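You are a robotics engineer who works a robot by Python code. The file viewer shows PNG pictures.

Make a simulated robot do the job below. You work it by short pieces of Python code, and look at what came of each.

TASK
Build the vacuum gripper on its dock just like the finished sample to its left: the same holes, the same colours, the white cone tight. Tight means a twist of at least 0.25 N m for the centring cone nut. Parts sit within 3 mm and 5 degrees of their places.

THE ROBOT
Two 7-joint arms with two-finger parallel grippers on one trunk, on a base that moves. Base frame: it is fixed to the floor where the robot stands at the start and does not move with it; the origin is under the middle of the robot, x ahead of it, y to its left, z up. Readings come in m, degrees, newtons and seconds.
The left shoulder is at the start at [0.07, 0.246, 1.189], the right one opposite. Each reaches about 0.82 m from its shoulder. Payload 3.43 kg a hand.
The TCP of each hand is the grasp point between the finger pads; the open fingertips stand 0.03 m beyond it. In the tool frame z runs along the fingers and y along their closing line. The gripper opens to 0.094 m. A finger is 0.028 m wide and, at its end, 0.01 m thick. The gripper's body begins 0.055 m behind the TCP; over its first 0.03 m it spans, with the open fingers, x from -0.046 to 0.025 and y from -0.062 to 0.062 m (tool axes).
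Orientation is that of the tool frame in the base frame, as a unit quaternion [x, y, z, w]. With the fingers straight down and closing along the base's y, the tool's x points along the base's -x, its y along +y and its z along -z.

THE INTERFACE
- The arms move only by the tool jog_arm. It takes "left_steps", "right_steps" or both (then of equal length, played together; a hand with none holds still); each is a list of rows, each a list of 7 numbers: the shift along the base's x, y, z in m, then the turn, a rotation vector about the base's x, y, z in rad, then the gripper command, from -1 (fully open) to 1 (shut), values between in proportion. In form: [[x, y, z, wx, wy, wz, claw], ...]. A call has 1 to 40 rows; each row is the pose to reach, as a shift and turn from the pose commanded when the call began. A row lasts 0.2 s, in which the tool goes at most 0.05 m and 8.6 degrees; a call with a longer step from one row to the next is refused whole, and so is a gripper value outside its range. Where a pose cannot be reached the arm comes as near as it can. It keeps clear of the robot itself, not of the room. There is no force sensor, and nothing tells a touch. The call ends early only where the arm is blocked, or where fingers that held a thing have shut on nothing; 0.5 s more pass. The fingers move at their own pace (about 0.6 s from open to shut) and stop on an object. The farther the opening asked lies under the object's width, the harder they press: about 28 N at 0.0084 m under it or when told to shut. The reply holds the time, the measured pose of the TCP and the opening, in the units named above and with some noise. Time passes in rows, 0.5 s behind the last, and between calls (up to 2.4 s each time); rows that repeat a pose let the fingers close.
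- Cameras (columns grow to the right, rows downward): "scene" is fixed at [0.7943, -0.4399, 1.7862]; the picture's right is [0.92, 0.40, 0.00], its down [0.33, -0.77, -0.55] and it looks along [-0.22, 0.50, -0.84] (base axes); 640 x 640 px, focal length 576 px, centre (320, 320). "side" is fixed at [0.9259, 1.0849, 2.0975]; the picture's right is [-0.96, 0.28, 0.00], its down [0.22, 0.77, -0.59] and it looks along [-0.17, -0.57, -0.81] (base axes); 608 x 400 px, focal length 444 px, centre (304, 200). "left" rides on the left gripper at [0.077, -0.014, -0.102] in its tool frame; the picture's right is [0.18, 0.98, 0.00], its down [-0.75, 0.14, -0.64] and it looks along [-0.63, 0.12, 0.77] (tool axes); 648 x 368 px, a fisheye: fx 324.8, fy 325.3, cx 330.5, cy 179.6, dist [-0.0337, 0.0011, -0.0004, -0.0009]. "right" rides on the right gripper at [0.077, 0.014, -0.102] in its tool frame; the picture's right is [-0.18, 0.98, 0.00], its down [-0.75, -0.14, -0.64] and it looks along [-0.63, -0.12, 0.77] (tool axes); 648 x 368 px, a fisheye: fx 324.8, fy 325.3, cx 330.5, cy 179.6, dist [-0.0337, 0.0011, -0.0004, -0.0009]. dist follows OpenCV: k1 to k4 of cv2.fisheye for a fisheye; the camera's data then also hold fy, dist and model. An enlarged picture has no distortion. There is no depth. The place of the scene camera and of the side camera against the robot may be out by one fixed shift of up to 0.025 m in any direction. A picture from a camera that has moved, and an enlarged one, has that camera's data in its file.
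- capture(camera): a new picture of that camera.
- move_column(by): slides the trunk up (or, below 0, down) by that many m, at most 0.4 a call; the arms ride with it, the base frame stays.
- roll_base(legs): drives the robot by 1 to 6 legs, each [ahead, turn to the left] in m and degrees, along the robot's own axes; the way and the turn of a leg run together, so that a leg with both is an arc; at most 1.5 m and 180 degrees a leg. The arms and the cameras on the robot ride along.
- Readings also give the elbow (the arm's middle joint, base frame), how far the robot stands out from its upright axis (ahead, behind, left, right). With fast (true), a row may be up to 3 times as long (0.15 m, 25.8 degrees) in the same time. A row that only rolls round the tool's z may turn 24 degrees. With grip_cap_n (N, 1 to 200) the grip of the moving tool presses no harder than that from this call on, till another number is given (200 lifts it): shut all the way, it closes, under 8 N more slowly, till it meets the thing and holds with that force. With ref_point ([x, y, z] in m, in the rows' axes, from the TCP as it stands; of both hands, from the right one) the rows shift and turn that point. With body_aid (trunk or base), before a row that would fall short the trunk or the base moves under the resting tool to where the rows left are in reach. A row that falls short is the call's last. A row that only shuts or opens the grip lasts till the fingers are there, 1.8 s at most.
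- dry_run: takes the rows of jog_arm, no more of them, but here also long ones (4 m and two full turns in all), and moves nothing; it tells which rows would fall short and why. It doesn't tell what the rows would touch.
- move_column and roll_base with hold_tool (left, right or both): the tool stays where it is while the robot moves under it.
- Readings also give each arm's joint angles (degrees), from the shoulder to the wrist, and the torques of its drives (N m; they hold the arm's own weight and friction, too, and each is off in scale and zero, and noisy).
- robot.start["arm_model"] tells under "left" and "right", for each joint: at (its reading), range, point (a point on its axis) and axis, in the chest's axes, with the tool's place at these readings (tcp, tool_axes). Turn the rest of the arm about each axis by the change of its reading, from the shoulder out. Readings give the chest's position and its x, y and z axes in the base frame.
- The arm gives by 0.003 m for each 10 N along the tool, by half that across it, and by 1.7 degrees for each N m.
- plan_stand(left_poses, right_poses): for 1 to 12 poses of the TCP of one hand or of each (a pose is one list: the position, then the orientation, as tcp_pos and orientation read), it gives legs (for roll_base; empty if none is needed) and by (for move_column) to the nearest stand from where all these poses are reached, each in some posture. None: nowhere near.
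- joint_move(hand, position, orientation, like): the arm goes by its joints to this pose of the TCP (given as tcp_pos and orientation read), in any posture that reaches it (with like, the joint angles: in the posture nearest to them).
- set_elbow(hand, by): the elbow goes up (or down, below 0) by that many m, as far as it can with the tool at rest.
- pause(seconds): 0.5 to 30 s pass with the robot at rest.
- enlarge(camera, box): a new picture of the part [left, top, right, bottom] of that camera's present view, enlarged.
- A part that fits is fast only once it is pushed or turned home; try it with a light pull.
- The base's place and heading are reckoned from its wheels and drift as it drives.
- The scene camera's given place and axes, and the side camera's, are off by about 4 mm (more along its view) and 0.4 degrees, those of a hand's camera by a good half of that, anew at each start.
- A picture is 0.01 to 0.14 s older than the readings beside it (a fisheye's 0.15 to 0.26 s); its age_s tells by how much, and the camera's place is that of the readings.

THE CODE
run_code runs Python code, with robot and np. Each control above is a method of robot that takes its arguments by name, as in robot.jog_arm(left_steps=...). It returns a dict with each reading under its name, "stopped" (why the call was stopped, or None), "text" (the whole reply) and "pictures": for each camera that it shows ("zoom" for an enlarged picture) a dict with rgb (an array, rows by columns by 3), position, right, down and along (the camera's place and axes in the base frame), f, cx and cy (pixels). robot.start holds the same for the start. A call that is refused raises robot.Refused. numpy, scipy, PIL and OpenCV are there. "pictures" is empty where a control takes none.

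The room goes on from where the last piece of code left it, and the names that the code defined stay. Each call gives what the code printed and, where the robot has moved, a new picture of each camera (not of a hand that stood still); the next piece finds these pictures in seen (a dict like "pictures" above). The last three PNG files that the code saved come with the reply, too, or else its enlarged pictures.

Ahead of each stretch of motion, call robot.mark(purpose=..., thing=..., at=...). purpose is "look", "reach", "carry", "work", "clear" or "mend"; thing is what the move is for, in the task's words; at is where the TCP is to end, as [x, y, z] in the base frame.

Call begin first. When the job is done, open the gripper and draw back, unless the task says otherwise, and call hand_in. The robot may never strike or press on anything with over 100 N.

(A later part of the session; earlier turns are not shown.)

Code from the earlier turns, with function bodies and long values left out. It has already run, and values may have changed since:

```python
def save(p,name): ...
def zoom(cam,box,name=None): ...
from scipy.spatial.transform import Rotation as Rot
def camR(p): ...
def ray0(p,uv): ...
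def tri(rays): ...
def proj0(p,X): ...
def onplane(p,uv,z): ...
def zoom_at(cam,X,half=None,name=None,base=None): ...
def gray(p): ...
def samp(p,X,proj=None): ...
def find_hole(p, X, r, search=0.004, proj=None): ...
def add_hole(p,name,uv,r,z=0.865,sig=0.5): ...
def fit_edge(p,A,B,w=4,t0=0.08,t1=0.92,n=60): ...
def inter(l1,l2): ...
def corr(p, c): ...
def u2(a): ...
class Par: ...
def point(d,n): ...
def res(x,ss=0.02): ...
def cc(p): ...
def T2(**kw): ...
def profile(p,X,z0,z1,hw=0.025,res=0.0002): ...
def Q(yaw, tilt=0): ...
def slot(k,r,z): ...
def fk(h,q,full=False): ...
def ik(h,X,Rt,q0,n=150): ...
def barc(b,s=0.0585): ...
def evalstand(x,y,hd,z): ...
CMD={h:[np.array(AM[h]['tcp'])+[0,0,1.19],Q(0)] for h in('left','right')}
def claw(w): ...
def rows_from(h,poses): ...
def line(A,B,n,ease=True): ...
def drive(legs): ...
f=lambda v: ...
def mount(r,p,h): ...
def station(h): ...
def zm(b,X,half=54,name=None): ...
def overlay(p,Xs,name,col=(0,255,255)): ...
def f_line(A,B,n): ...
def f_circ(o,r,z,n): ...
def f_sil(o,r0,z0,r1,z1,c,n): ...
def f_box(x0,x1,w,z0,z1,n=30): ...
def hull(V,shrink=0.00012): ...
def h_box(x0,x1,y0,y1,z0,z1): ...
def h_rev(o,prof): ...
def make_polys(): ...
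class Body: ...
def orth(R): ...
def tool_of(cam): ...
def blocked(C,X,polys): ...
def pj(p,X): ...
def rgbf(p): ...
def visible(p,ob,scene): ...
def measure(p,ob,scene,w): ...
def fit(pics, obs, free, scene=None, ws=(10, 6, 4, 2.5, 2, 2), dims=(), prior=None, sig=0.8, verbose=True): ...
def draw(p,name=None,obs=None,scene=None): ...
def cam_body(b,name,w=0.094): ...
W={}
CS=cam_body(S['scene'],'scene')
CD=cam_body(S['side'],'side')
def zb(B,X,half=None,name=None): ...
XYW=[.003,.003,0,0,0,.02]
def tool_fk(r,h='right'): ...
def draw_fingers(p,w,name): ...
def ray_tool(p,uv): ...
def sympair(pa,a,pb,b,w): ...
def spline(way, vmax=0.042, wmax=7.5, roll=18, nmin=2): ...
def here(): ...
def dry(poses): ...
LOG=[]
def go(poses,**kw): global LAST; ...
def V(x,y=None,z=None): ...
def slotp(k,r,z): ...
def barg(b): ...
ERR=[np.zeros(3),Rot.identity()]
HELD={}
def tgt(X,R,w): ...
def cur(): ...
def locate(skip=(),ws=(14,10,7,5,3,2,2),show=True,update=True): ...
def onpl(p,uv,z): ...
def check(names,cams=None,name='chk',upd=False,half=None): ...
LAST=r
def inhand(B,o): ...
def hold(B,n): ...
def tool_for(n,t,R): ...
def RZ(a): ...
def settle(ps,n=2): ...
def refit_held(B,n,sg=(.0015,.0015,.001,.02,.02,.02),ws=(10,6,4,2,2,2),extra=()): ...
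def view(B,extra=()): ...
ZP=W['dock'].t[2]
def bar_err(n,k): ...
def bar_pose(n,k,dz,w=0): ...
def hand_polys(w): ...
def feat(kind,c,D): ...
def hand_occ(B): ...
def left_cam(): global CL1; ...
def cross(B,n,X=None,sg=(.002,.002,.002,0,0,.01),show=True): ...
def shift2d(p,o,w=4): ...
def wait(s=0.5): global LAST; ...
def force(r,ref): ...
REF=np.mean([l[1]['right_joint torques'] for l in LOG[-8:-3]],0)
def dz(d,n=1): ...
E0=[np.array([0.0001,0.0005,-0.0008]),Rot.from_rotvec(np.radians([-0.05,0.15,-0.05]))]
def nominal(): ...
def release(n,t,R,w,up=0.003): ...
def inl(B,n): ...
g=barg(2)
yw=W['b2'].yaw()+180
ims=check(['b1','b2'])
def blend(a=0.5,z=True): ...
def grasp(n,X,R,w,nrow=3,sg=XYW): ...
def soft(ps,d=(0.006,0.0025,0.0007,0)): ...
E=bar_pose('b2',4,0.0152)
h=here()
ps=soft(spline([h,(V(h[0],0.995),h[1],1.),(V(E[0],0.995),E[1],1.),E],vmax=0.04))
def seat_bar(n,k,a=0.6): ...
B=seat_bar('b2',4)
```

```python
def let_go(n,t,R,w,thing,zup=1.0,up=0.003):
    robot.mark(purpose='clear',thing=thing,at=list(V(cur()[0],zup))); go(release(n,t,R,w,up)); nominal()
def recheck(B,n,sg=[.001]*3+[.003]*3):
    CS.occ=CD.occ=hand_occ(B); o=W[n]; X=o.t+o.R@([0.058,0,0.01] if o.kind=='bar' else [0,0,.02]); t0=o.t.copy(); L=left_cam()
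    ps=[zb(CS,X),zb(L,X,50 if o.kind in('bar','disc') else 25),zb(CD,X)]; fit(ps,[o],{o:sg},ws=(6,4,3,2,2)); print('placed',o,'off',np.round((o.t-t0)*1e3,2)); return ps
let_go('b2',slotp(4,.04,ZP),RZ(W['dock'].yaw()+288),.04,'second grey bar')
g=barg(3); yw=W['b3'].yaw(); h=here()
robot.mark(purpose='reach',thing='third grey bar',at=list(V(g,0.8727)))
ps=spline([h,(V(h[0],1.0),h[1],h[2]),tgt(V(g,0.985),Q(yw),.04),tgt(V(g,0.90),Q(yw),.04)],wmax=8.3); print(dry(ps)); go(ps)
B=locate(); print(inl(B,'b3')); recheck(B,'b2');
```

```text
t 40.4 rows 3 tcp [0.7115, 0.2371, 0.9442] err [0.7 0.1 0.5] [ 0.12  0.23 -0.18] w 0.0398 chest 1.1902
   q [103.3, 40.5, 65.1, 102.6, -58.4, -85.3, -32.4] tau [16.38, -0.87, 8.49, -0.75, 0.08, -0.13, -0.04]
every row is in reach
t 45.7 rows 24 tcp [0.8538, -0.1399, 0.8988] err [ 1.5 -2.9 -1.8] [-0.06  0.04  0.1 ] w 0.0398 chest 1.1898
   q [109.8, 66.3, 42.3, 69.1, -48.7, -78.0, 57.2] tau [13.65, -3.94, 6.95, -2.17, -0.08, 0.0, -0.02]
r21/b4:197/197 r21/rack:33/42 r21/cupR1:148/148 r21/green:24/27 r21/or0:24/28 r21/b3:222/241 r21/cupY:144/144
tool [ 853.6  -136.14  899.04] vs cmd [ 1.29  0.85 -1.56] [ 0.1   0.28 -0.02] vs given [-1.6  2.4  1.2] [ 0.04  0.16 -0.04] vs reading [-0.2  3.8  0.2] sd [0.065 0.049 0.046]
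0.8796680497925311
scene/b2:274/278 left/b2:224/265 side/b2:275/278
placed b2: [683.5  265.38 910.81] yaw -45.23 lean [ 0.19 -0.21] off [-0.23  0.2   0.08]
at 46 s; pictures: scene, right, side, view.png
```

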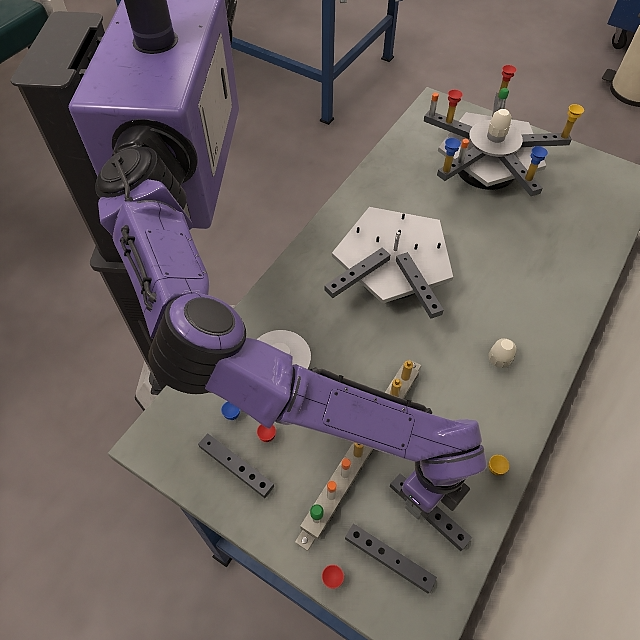

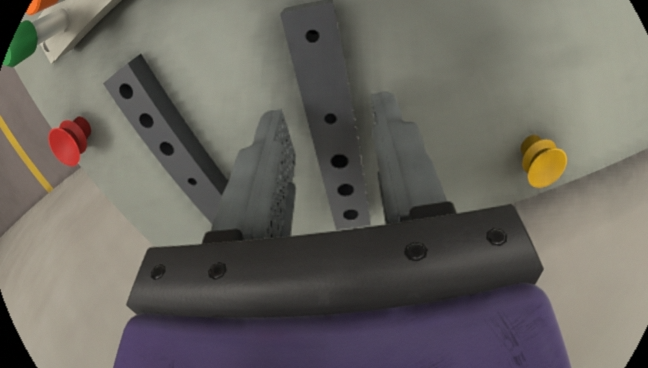

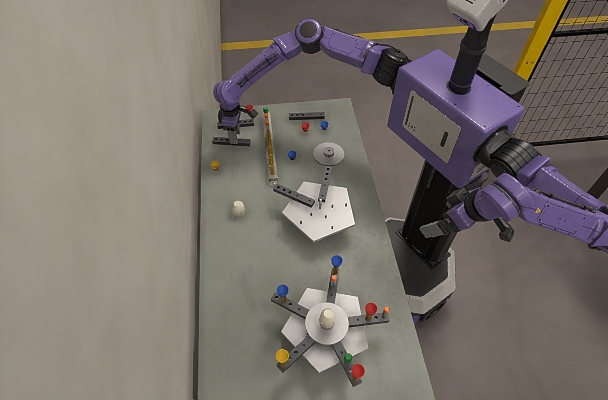

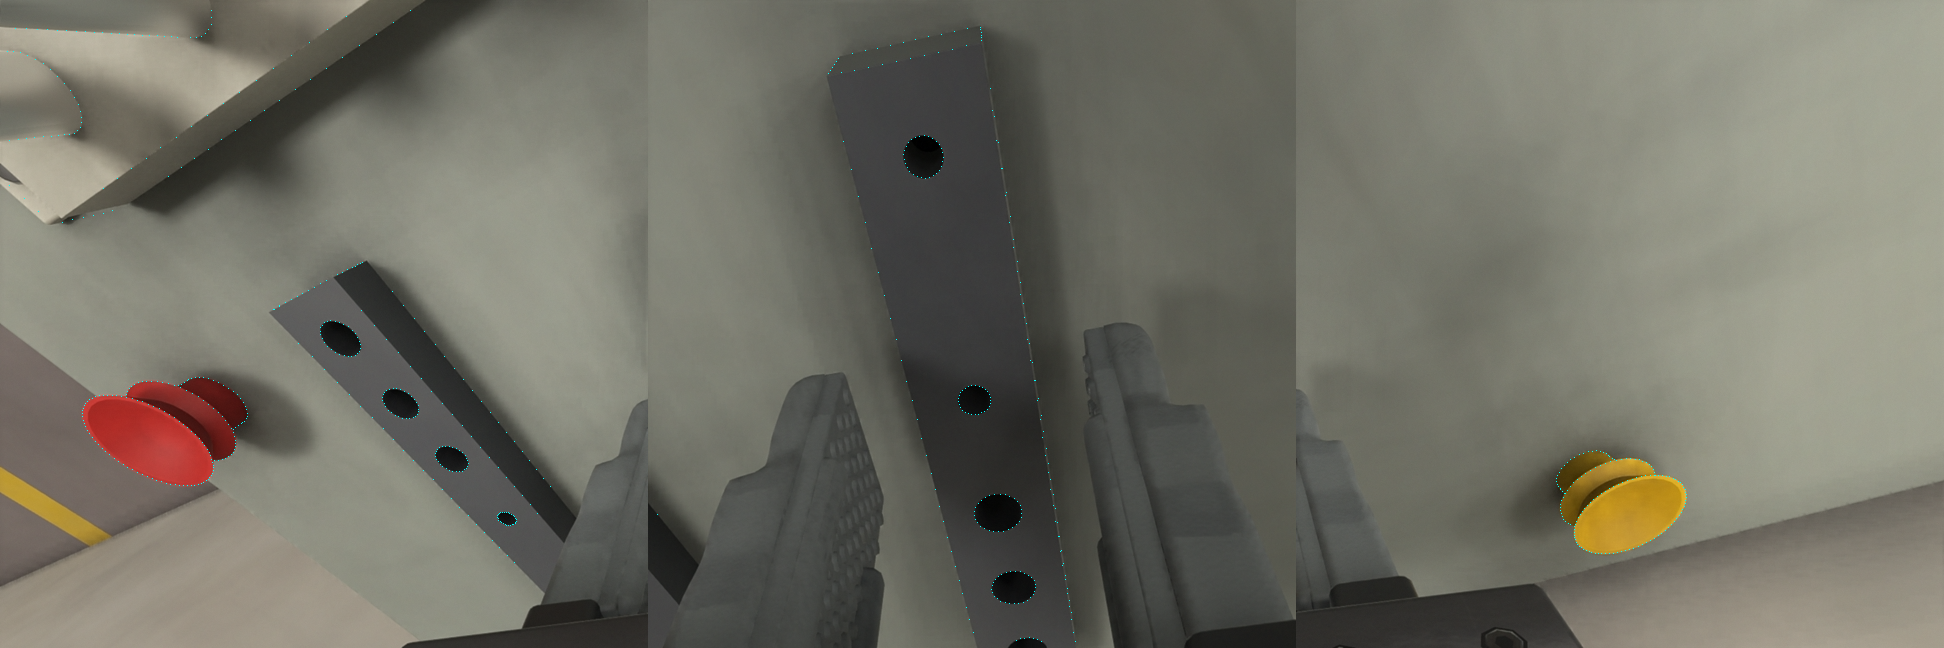

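```python
def carry_bar(n,k,thing,via=()):
    nominal(); E=bar_pose(n,k,0.0155); h=here()
    robot.mark(purpose='carry',thing=thing+' to its dowels',at=list(bar_pose(n,k,0)[0]))
    ps=soft(spline([h,(V(h[0],0.998),h[1],1.),*via,(V(E[0],0.998),E[1],1.),E],vmax=0.04))
    d=dry(ps); assert d.startswith('every'),d
    go(ps); wait()
    B=locate(show=False); e=bar_err(n,k); t,R=cross(B,n); print(inl(B,n))
    ok=np.linalg.norm(t-W[n].t)<0.0006 and inl(B,n)>0.7 and e<0.003
    if ok: W[n].t=(W[n].t+2*t)/3; hold(B,n)
    return B,ok
blend(0.4,False)
B=grasp('b3',V(g,0.8727),Q(yw),.04)
assert 0.021<LAST['right_width']<0.026 and inl(B,'b3')>0.7
B,ok=carry_bar('b3',0,'third grey bar')
if ok: B=seat_bar('b3',0)
```

```text
t 47.6 rows 7 tcp [0.8523, -0.1374, 0.8715] err [ 0.3 -0.  -1.8] [-0.01  0.09  0.08] w 0.0239 chest 1.1898
   q [106.0, 64.8, 41.8, 67.7, -48.6, -73.3, 54.9] tau [14.6, -3.27, 6.51, -2.31, -0.05, 0.09, 0.0]
r22/b4:212/212 r22/rack:29/32 r22/cupR1:135/136 r22/or0:7/12 r22/cupY:84/85
tool [ 851.5  -135.96  871.35] vs cmd [-0.5   1.41 -1.95] [0.13 0.16 0.08] vs given [-0.6  2.6  1. ] [ 0.06  0.01 -0.06] vs reading [-0.8  1.4 -0.2] sd [0.085 0.075 0.057]
moved [0.29 0.39 0.  ] in hand (array([38.2283, -0.1221, 30.6447]), array([0.1254, 0.0071, 0.1047])) inl 0.9166666666666666
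t 52.3 rows 21 tcp [0.7277, 0.3274, 0.9589] err [ 2.6 -1.5  1.4] [0.3  0.19 0.18] w 0.0239 chest 1.1887
   q [108.8, 19.8, 58.4, 85.3, -45.9, -79.8, 70.8] tau [18.32, 0.36, 7.88, -2.94, 0.01, 0.03, -0.03]
t 52.8 [0.7276, 0.3275, 0.9589] tau [18.65, 0.85, 7.68, -2.77, -0.04, -0.02, -0.01]
r23/b1:7/7 r23/b2:252/263 r23/dock:154/173 r23/cone:127/218
tool [724.45 328.95 958.07] vs cmd [-0.63  0.07  0.61] [0.3  0.31 0.1 ] vs given [-2.   0.7  1.1] [ 0.04  0.04 -0.02] vs reading [-3.2  1.4 -0.8] sd [0.055 0.067 0.04 ]
hole errors mm [-1.19  0.31 16.7 ] [-1.21  0.36 16.71] b3: [690.25 311.87 927.42] yaw 26.64 lean [ 0.16 -0.34]
scene/b3:129/130 left/b3:204/212 side/b3:143/165
others minus hand camera [ 0.02  0.08 -0.14] [-0.    0.    0.03] sd [0.03 0.04 0.02]
0.9791666666666666
t 53.9 rows 4 tcp [0.7278, 0.3272, 0.9502] err [ 2.1 -1.5 -0.1] [-0.06  0.15  0.23] w 0.0239 chest 1.1887
   q [108.2, 19.1, 57.8, 84.7, -46.5, -79.3, 70.7] tau [18.51, 0.59, 7.57, -2.7, -0.05, 0.0, -0.04]
r24/b1:4/4 r24/b2:253/263 r24/dock:159/180 r24/cone:120/202
tool [725.28 329.01 951.56] vs cmd [-0.45  0.28  1.22] [0.01 0.24 0.16] vs given [-1.7  0.8  1. ] [0.11 0.02 0.08] vs reading [-2.5  1.8  1.4] sd [0.054 0.062 0.038]
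hole errors mm [-0.25  0.15 10.14] [-0.28  0.21 10.09] b3: [691.18 311.72 920.87] yaw 26.65 lean [-0.01  0.15]
F [ 0.3  0.4 -0.1] inl 0.9930555555555556
t 54.9 rows 3 tcp [0.727, 0.3279, 0.9413] err [ 1.3 -0.8  3. ] [0.17 0.21 0.  ] w 0.0239 chest 1.1886
   q [107.2, 18.7, 57.3, 84.1, -47.2, -78.1, 70.1] tau [15.05, -0.74, 6.33, -1.45, 0.34, 0.02, -0.09]
r25/b2:253/262 r25/dock:157/179 r25/cone:94/176
tool [725.16 328.91 941.38] vs cmd [-0.58  0.19  3.05] [0.05 0.28 0.12] vs given [-2.4 -0.3  0.4] [ 0.06 -0.01 -0.11] vs reading [-1.8  1.   0.1] sd [0.054 0.055 0.036]
hole errors mm [-0.41  0.1  -0.02] [-0.43  0.13 -0.09] b3: [691.02 311.67 910.71] yaw 26.61 lean [0.04 0.11]
F [ 1.7 -1.2  6.6] inl 0.9652777777777778
at 55 s; pictures: scene, right, side, cross.png, view.png
```

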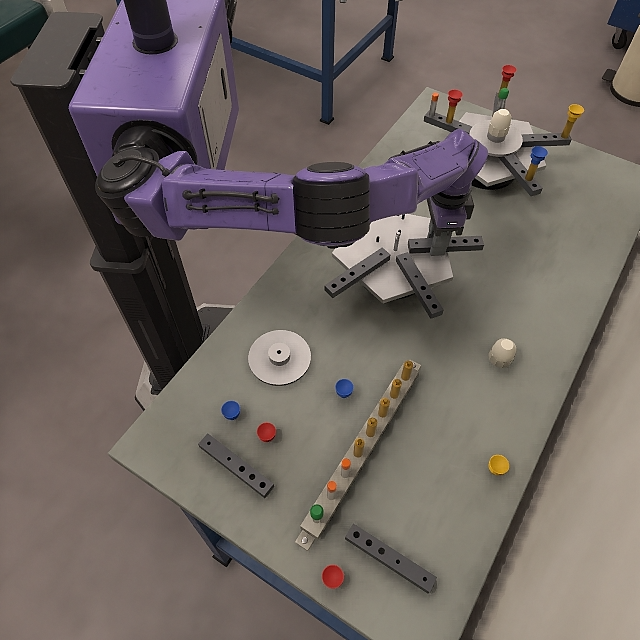

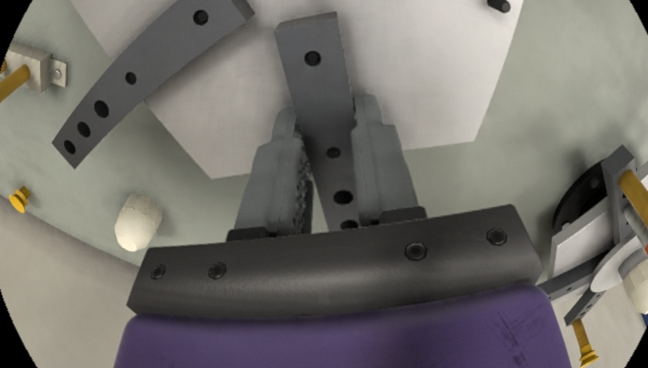

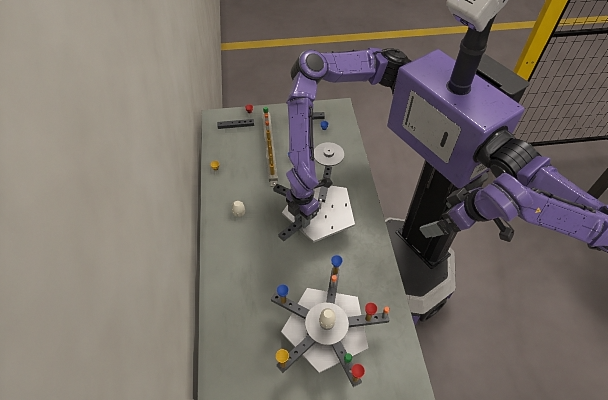

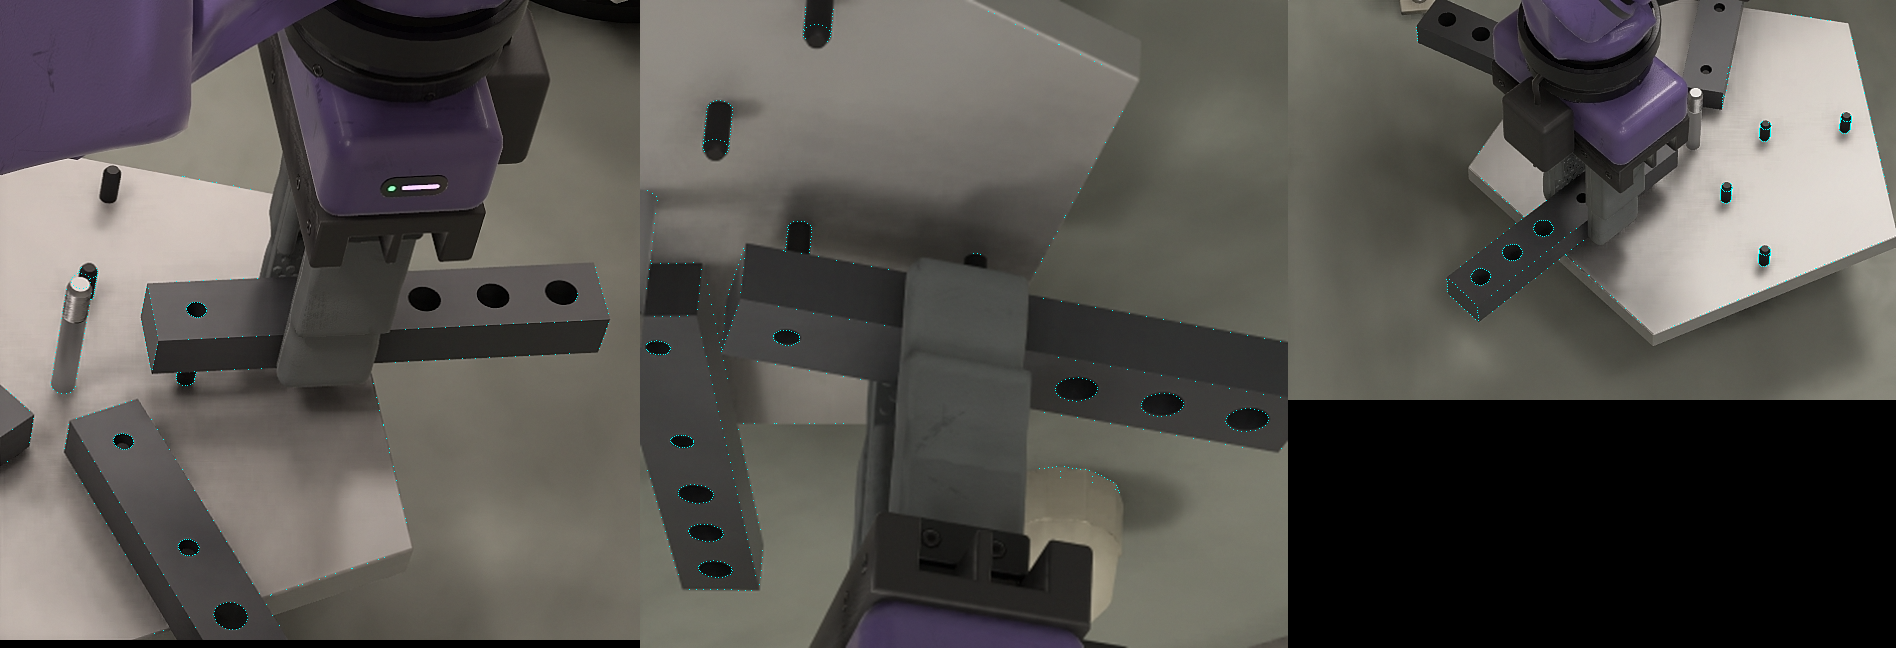

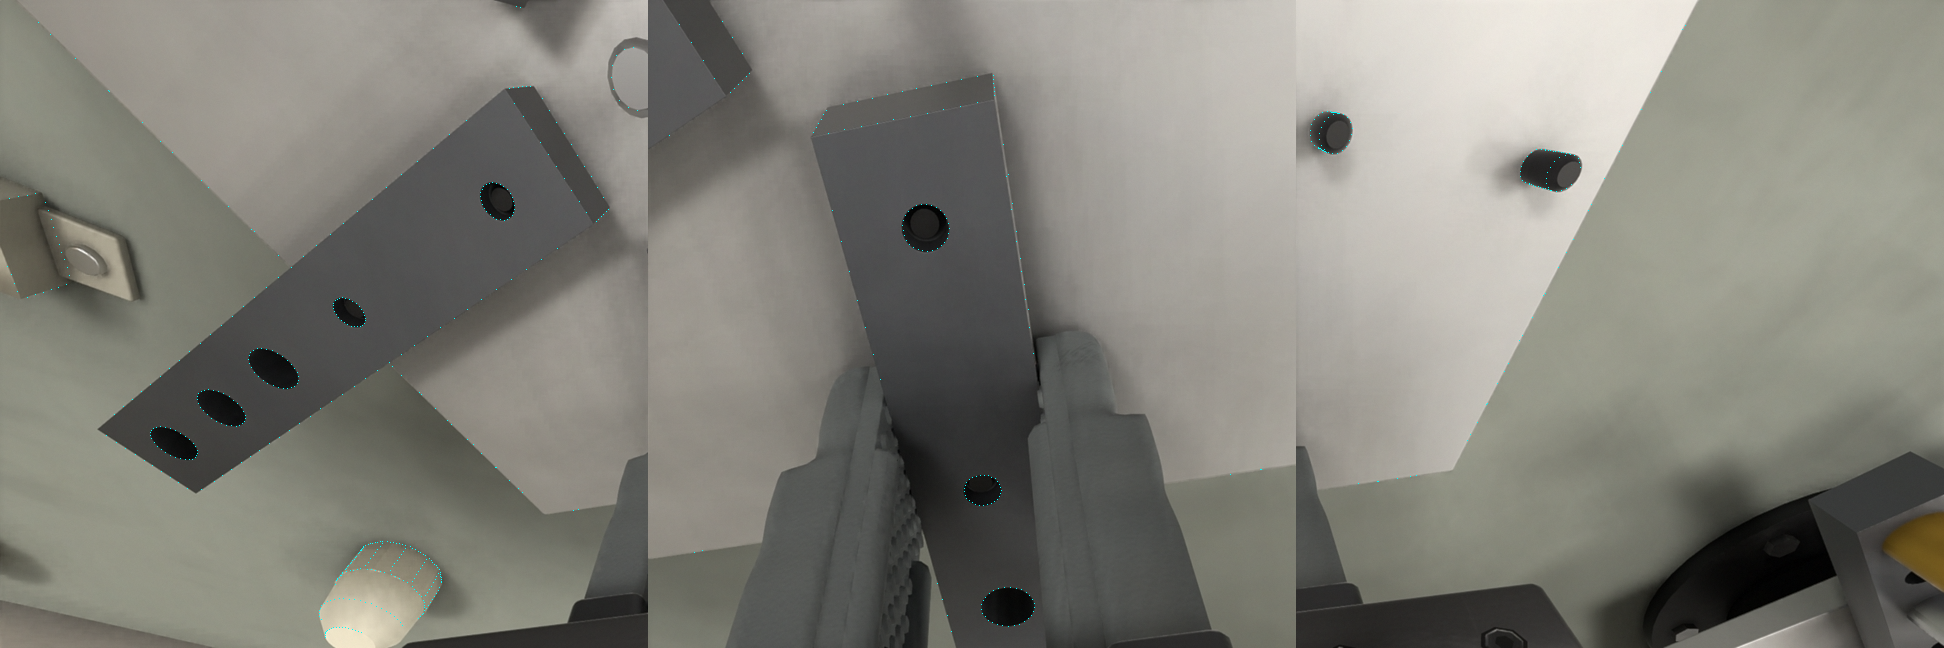

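```python
E0[0]=np.array([0.0003,0.0001,-0.0006])
let_go('b3',slotp(0,.04,ZP),RZ(W['dock'].yaw()),.04,'third grey bar')
g=barg(4); yw=W['b4'].yaw()-180; h=here()
robot.mark(purpose='reach',thing='fourth grey bar',at=list(V(g,0.8727)))
ps=spline([h,(V(h[0],1.0),h[1],h[2]),tgt(V(g,0.985),Q(yw),.04),tgt(V(g,0.90),Q(yw),.04)],vmax=0.047); d=dry(ps); assert d.startswith('every'),d; go(ps)
B=locate(); print(inl(B,'b4')); recheck(B,'b3'); assert inl(B,'b4')>0.75
blend(0.4,False)
B=grasp('b4',V(g,0.873),Q(yw),.04)
assert 0.021<LAST['right_width']<0.026 and inl(B,'b4')>0.7
B,ok=carry_bar('b4',2,'fourth grey bar',via=[(V(0.61,0.20,1.008),Q(yw),1.)])
if ok: B=seat_bar('b4',2)
```

```text
t 55.7 rows 3 tcp [0.7267, 0.3278, 0.9411] err [ 1.  -0.9 -0.2] [0.05 0.18 0.23] w 0.0397 chest 1.1875
   q [107.3, 18.7, 57.2, 84.4, -47.2, -78.0, 70.3] tau [18.98, 0.59, 7.46, -2.49, 0.04, -0.02, 0.0]
t 59.6 rows 17 tcp [0.8507, -0.2366, 0.9022] err [-1.2  0.4  1.6] [-0.14  0.27  0.  ] w 0.0397 chest 1.1878
   q [107.5, 69.5, 42.2, 56.0, -43.1, -80.7, 30.4] tau [13.24, -4.14, 5.47, -2.73, -0.07, 0.05, 0.01]
r26/b4:190/214 r26/cupR1:118/119 r26/cupY:132/134
tool [ 849.69 -234.78  901.06] vs cmd [-2.25  2.22  0.46] [0.02 0.44 0.  ] vs given [-0.2  1.6  1.1] [0.07 0.26 0.04] vs reading [-1.   1.8 -1.1] sd [0.098 0.065 0.058]
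0.8925233644859814
scene/b3:283/283 left/b3:273/283 side/b3:275/283
placed b3: [691.07 311.54 910.91] yaw 26.64 lean [0.23 0.06] off [-0.37 -0.03  0.18]
t 61.5 rows 7 tcp [0.8532, -0.2394, 0.8752] err [ 0.2 -1.6  1.6] [ 0.19  0.02 -0.01] w 0.0239 chest 1.1878
   q [101.8, 67.1, 42.3, 52.4, -40.1, -76.1, 26.3] tau [13.28, -2.51, 5.08, -3.58, 0.05, -0.12, -0.01]
r27/cupR1:123/124 r27/cupY:76/77
tool [ 852.21 -235.75  874.81] vs cmd [-0.75  2.09  1.21] [0.31 0.02 0.02] vs given [ 0.5  2.4 -0.5] [0.08 0.02 0.15] vs reading [-1.   3.6 -0.4] sd [0.181 0.146 0.099]
moved [0.12 1.16 0.  ] in hand (array([-40.0395,  -0.1428,  34.181 ]), array([  0.3844,  -0.1796, 179.8669])) inl 0.968944099378882
t 66.5 rows 24 tcp [0.577, 0.3066, 0.962] err [ 0.7 -0.1  1.1] [-0.29  0.15  0.08] w 0.0239 chest 1.1876
   q [118.2, 23.1, 57.5, 117.2, -54.5, -72.0, 130.7] tau [14.11, 0.85, 7.37, -2.47, 0.0, 0.05, -0.04]
t 67.0 [0.5781, 0.3059, 0.961] tau [14.07, 0.7, 7.24, -2.44, -0.03, 0.04, -0.03]
r28/b1:156/156 r28/dock:112/134 r28/disc:253/282
tool [574.94 307.86 961.52] vs cmd [-1.35  1.14  0.64] [-0.11  0.09  0.05] vs given [-1.6  1.1  0.1] [ 0.06 -0.02 -0.05] vs reading [-3.2  2.   0.5] sd [0.128 0.102 0.125]
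hole errors mm [-1.61  1.01 16.79] [-1.62  0.99 16.73] b4: [614.58 301.25 927.51] yaw 170.59 lean [-0.06  0.07]
scene/b4:79/82 left/b4:175/191 side/b4:132/176
others minus hand camera [ 0.09 -0.13  0.08] [0.   0.   0.04] sd [0.02 0.04 0.03]
0.9627329192546584
t 68.3 rows 4 tcp [0.578, 0.3056, 0.9533] err [ 0.8 -0.6 -0.3] [0.13 0.19 0.21] w 0.0239 chest 1.1875
   q [117.3, 23.2, 56.8, 117.1, -56.0, -70.7, 130.4] tau [14.65, 1.08, 8.17, -2.16, -0.11, 0.23, -0.04]
r29/b1:150/150 r29/dock:116/135 r29/disc:235/268
tool [576.83 306.87 953.44] vs cmd [-0.4   0.69 -0.15] [0.23 0.13 0.03] vs given [-1.5  1.   1.2] [ 0.08 -0.01 -0.01] vs reading [-1.2  1.3  0.1] sd [0.119 0.096 0.119]
hole errors mm [0.28 0.14 8.67] [0.28 0.15 8.72] b4: [616.48 300.38 919.39] yaw 170.55 lean [ 0.01 -0.32]
F [ 0.9  0.2 -2.7] inl 0.9815950920245399
t 69.3 rows 3 tcp [0.5786, 0.3055, 0.9444] err [ 1.4 -0.7  2.8] [-0.14 -0.25  0.09] w 0.0239 chest 1.1902
   q [116.0, 22.7, 56.6, 116.8, -58.0, -70.4, 131.3] tau [12.37, -0.65, 6.68, -0.55, 0.69, 0.68, -0.07]
r30/b1:144/144 r30/dock:106/131 r30/disc:230/261
tool [576.41 307.07 944.69] vs cmd [-0.82  0.89  3.1 ] [ 0.03 -0.11  0.  ] vs given [-1.3  1.   0.2] [ 0.11  0.08 -0.06] vs reading [-2.2  1.6  0.3] sd [0.106 0.092 0.116]
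hole errors mm [0.  0.2 0.1] [ 0.01  0.23 -0.06] b4: [616.2  300.44 910.82] yaw 170.53 lean [-0.22 -0.12]
F [ 4.  -0.3  3. ] inl 0.9754601226993865
at 69 s; pictures: scene, right, side, cross.png, view.png
```

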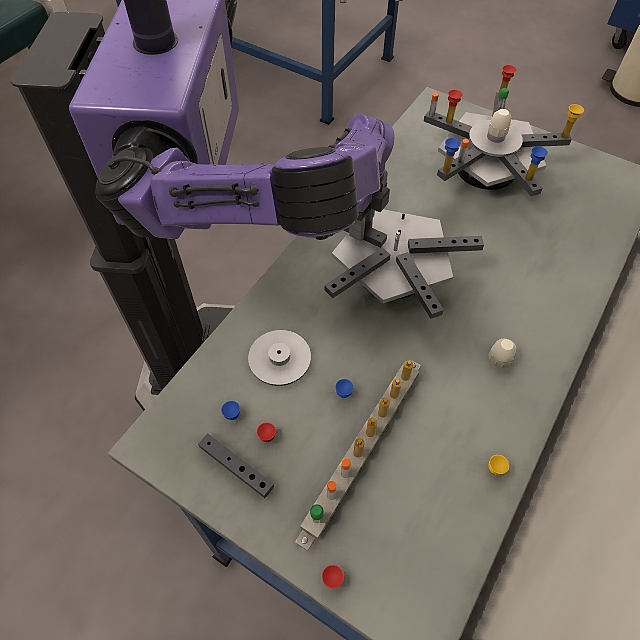

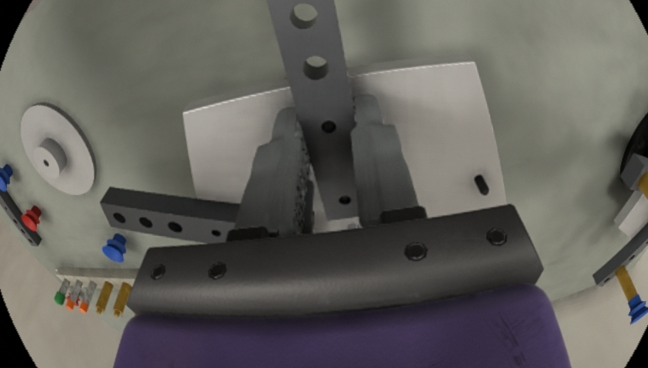

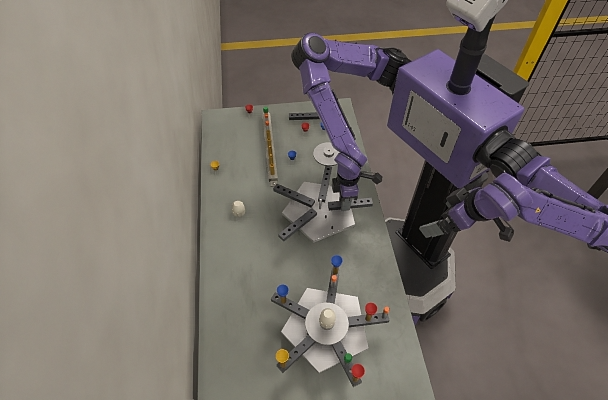

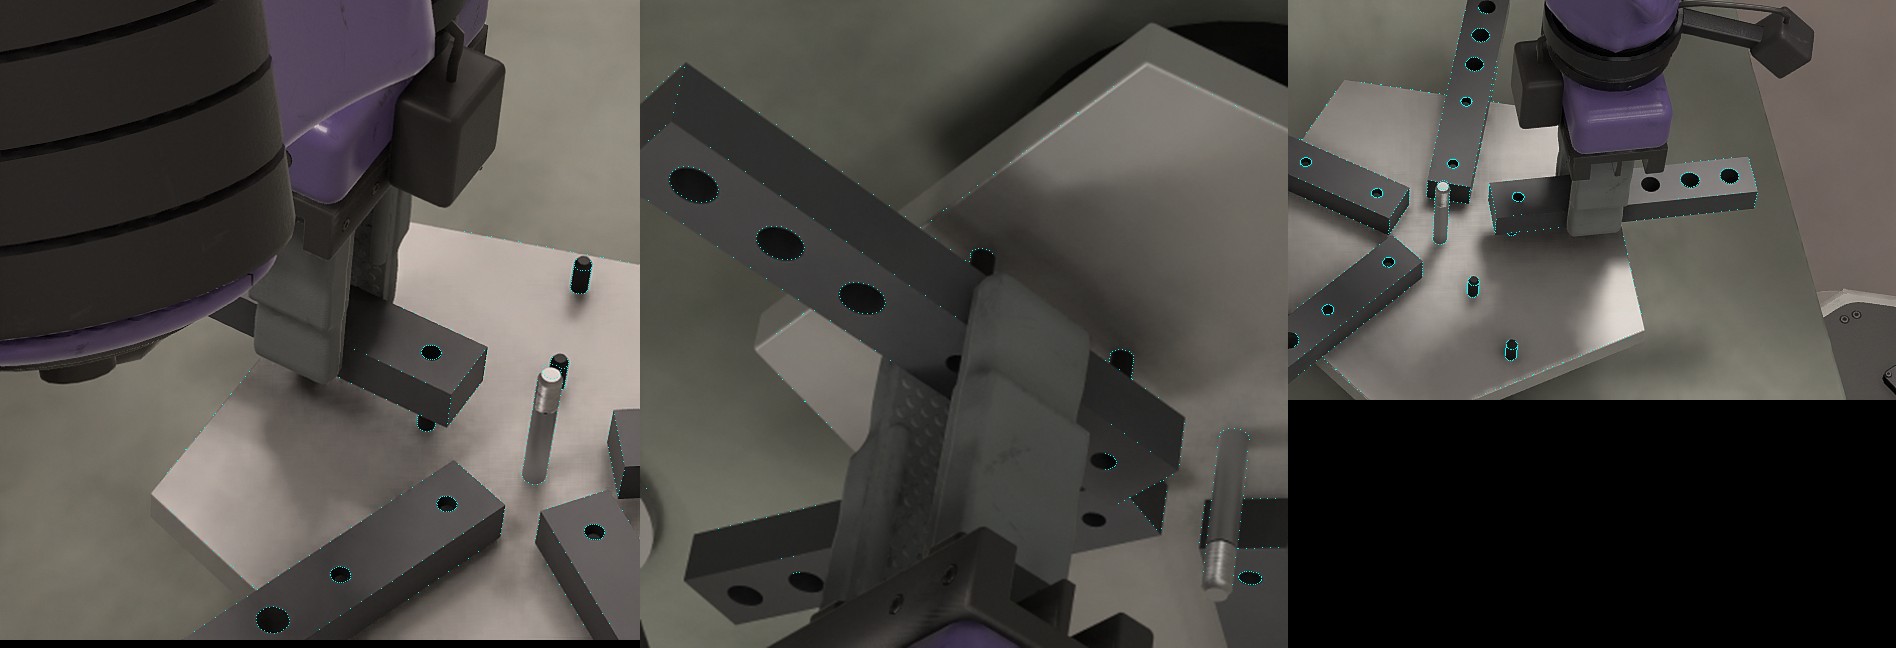

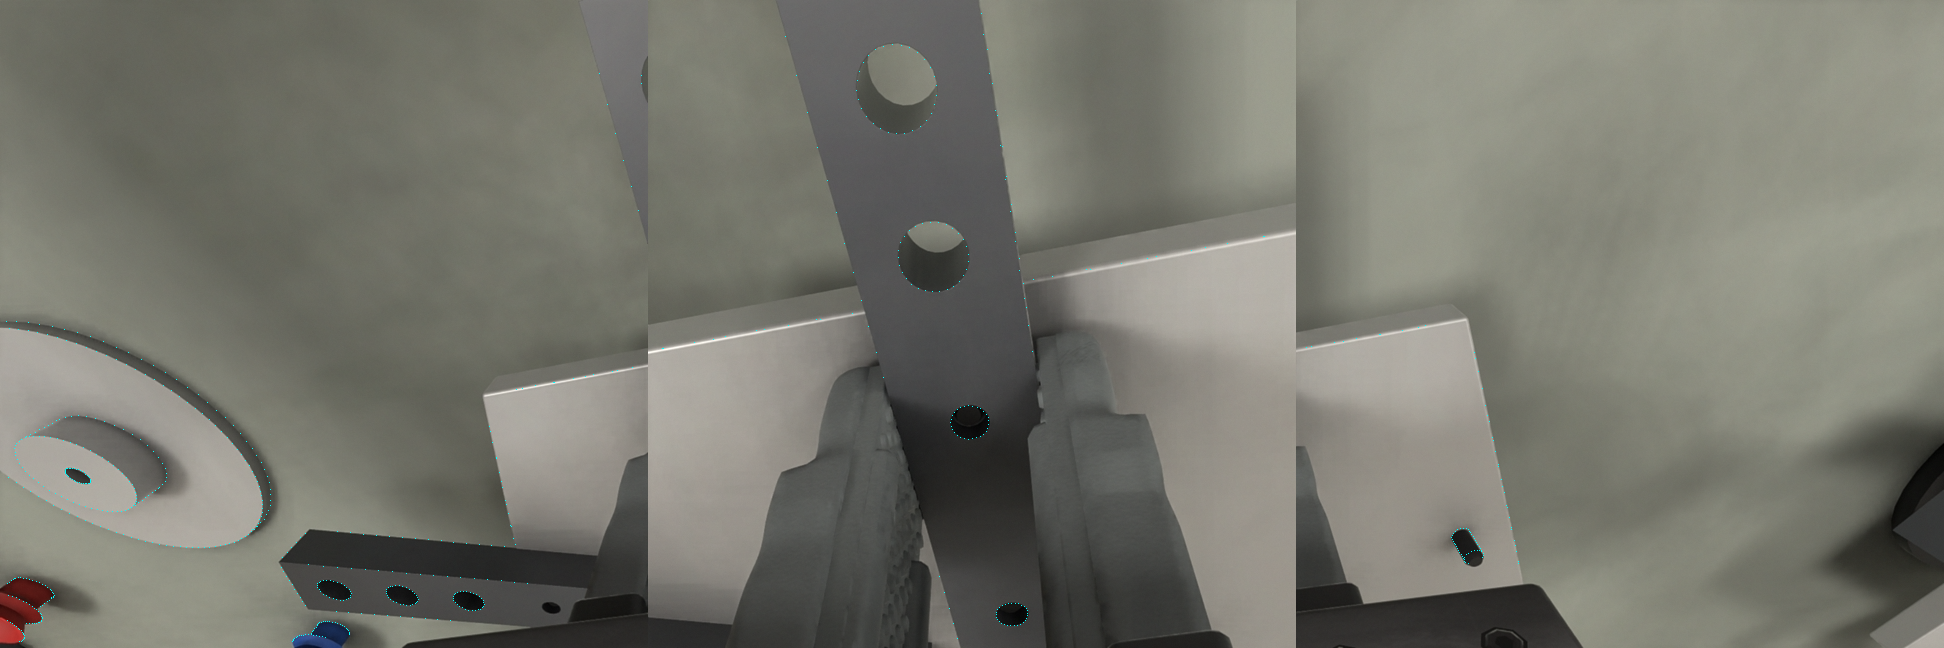

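```python
E0[0]=np.array([-0.0003,0.0006,-0.0003])
let_go('b4',slotp(2,.04,ZP),RZ(W['dock'].yaw()+144),.04,'fourth grey bar',zup=1.01)
def column(by):
    global LAST
    z0=LAST['chest position'][2]; r=robot.move_column(by=by); LAST=r; CMD['right'][0]=CMD['right'][0]+[0,0,by]; LOG.append((here(),{k:v for k,v in r.items() if k!='pictures'}))
    print('column',r['stopped'],r['time_s'],r['chest position'][2]-z0,r['right_tcp_pos'],np.round((r['right_tcp_pos']-CMD['right'][0])*1e3,1),r['trunk travel left (down, up)'])
column(0.066)
g=barg(0); yw=W['b0'].yaw(); h=here()
ps=spline([h,tgt(V(0.635,0.10,1.0),Q(-11),.04),tgt(V(0.62,-0.07,0.98),Q(-12),.04),tgt(V(g,0.955),Q(yw),.04),tgt(V(g,0.90),Q(yw),.04)],vmax=0.045); print(dry(ps+[tgt(V(g,0.873),Q(yw),.04)]))
```

```text
t 70.1 rows 3 tcp [0.5792, 0.306, 0.9436] err [ 2.  -0.2 -1. ] [-0.14 -0.25  0.09] w 0.0398 chest 1.19
   q [116.0, 22.6, 56.5, 116.8, -58.0, -70.3, 131.3] tau [14.87, 1.69, 7.34, -1.93, 0.07, -0.08, -0.03]
column None 71.6 0.06410000000000005 [0.5787, 0.3063, 1.011] [1.5 0.1 0.4] [-0.835, 0.005]
every row is in reach
at 72 s; pictures: scene, right, left, side
```

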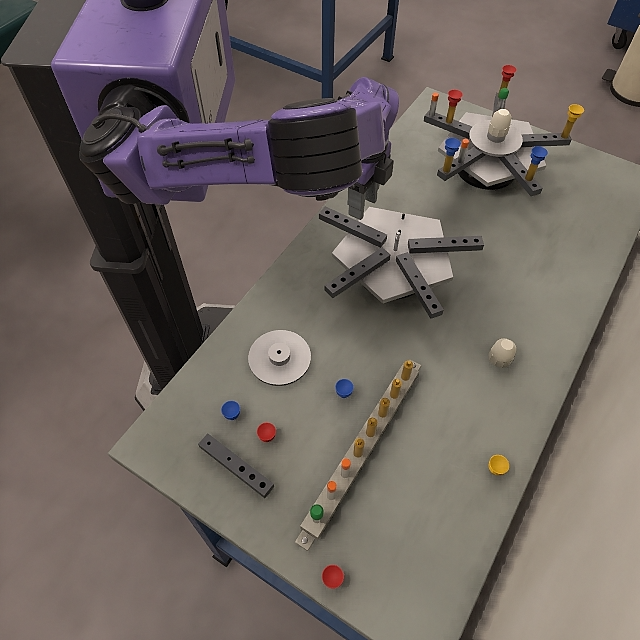

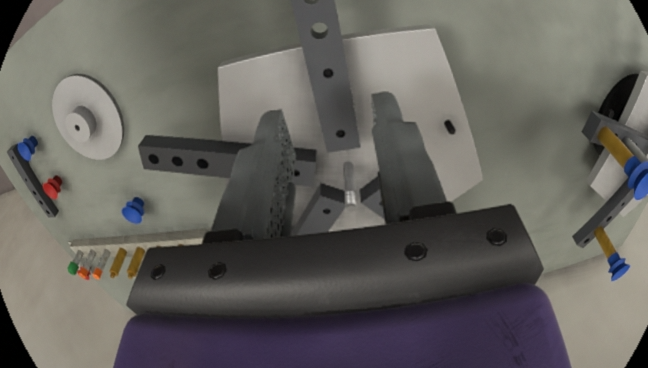

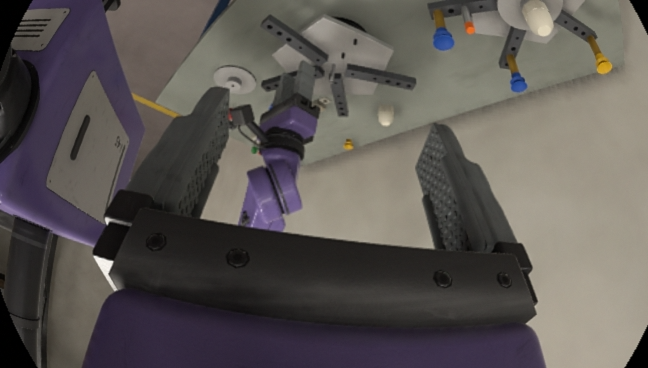

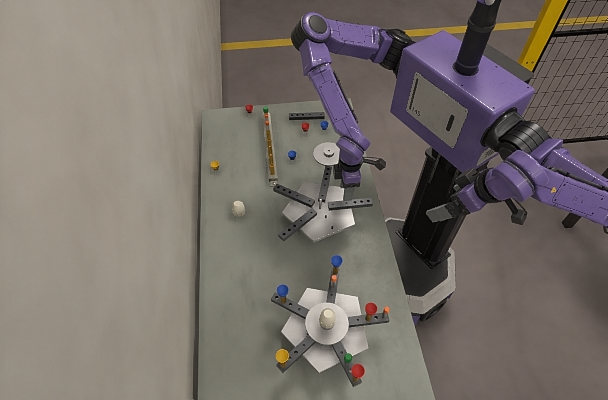

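```python
robot.mark(purpose='reach',thing='fifth grey bar',at=list(V(g,0.873)))
go(ps)
B=locate(); print(inl(B,'b0')); recheck(B,'b4'); assert inl(B,'b0')>0.75
blend(0.4,False)
B=grasp('b0',V(g,0.873),Q(yw),.04)
assert 0.021<LAST['right_width']<0.026 and inl(B,'b0')>0.7
B,ok=carry_bar('b0',1,'fifth grey bar',via=[(V(0.635,-0.05,1.01),Q(16),1.),(slotp(1,.08,1.022),Q(W['dock'].yaw()+72),1.)])
if ok: B=seat_bar('b0',1)
```

```text
t 75.1 rows 15 tcp [0.5352, -0.1952, 0.9011] err [-0.1 -1.6  0.8] [0.06 0.02 0.25] w 0.0398 chest 1.2558
   q [101.2, 138.5, 53.6, 127.5, -89.7, -86.8, 52.8] tau [-2.05, -1.86, 6.95, 3.23, -0.03, -0.05, 0.02]
r31/b0:200/242 r31/cupB0:124/127 r31/cupR0:122/123 r31/disc:52/56 r31/rack:20/20 r31/cupB1:154/157
tool [ 534.33 -192.88  900.07] vs cmd [-0.92  0.7  -0.23] [0.27 0.16 0.27] vs given [-0.7  1.8 -0. ] [ 0.07  0.06 -0.05] vs reading [-0.9  2.3 -1. ] sd [0.053 0.052 0.047]
0.9380165289256198
scene/b4:276/283 left/b4:274/283 side/b4:277/283
placed b4: [616.08 300.37 910.89] yaw 170.57 lean [-0.22 -0.01] off [-0.12  0.13  0.16]
t 77.0 rows 7 tcp [0.5356, -0.1949, 0.8755] err [ 0.1 -1.3  2.2] [ 0.17 -0.09 -0.11] w 0.0239 chest 1.2544
   q [99.5, 134.7, 49.8, 124.5, -93.4, -79.4, 52.6] tau [-1.62, -2.48, 6.83, 2.31, 0.11, -0.11, 0.06]
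r32/disc:41/44 r32/rack:2/3 r32/cupB0:104/104 r32/cupR0:135/137 r32/cupB1:100/101
tool [ 534.29 -192.69  874.07] vs cmd [-1.22  0.92  0.77] [ 0.32  0.04 -0.13] vs given [-1.5  2.3 -0.2] [-0.    0.09 -0.05] vs reading [-1.3  2.2 -1.4] sd [0.049 0.055 0.073]
moved [0.74 0.17 0.  ] in hand (array([38.6583, -0.1323, 33.2372]), array([ 0.2873, -0.0519,  0.102 ])) inl 0.9862068965517241
t 82.3 rows 25 tcp [0.6446, 0.3706, 0.9605] err [ 0.4 -0.2  0.7] [ 0.11 -0.13 -0.04] w 0.0239 chest 1.2549
   q [81.0, 19.2, 83.6, 90.9, -69.2, -97.0, 22.3] tau [17.1, -0.09, 8.97, 0.87, -0.03, 0.02, -0.04]
t 82.8 [0.6447, 0.3705, 0.9606] tau [17.78, -0.36, 9.28, 1.38, -0.02, 0.0, -0.01]
r33/b2:2/7 r33/b3:252/264 r33/dock:62/69 r33/b4:221/222
tool [643.56 370.   960.55] vs cmd [-0.65 -0.83  0.75] [ 0.06  0.08 -0.05] vs given [-1.3 -1.3  0.4] [ 0.22  0.06 -0.06] vs reading [-1.1 -0.5 -0. ] sd [0.055 0.121 0.042]
hole errors mm [-0.37 -1.38 16.5 ] [-0.3  -1.37 16.56] b0: [649.33 331.85 927.22] yaw 98.48 lean [-0.07 -0.1 ]
scene/b0:71/77 left/b0:178/198 side/b0:163/173
others minus hand camera [ 0.14  0.1  -0.28] [-0.   -0.    0.12] sd [0.04 0.03 0.04]
0.9517241379310345
t 84.0 rows 4 tcp [0.6449, 0.3718, 0.9542] err [0.6 0.2 1.3] [ 0.08 -0.1  -0.09] w 0.0239 chest 1.2549
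   q [80.5, 18.8, 83.3, 90.1, -69.9, -96.2, 21.7] tau [17.24, -0.99, 9.04, 0.61, -0.24, 0.0, -0.06]
r34/b2:1/6 r34/b3:255/263 r34/dock:62/70 r34/b4:219/219
tool [644.22 370.96 954.27] vs cmd [-0.11 -0.66  1.41] [ 0.09  0.02 -0.08] vs given [-1.4 -0.4 -0.4] [ 0.08 -0.06 -0.02] vs reading [-0.7 -0.8  0.1] sd [0.05 0.11 0.04]
hole errors mm [ 0.41 -0.37 10.05] [ 0.46 -0.36 10.09] b0: [650.11 332.86 920.77] yaw 98.50 lean [-0.09 -0.07]
F [-1.2 -2.9  2.4] inl 0.9793103448275862
t 85.0 rows 3 tcp [0.6457, 0.3718, 0.9441] err [1.4 0.2 3.2] [ 0.01 -0.19 -0.09] w 0.0239 chest 1.2561
   q [79.7, 18.3, 82.5, 89.1, -71.1, -94.9, 20.9] tau [14.4, -1.02, 6.53, 0.84, 0.12, 0.04, -0.01]
r35/b3:253/262 r35/dock:60/73 r35/b4:207/207
tool [644.15 371.56 944.2 ] vs cmd [-0.18 -0.06  3.35] [ 0.02  0.05 -0.09] vs given [-0.3 -1.4 -0.7] [ 0.09  0.18 -0.  ] vs reading [-1.5 -0.2  0.1] sd [0.045 0.098 0.037]
hole errors mm [0.32 0.19 0.02] [0.37 0.2  0.01] b0: [650.02 333.43 910.75] yaw 98.50 lean [-0.06  0.  ]
F [ 0.3 -2.   8.2] inl 0.9448275862068966
at 85 s; pictures: scene, right, side, cross.png, view.png
```

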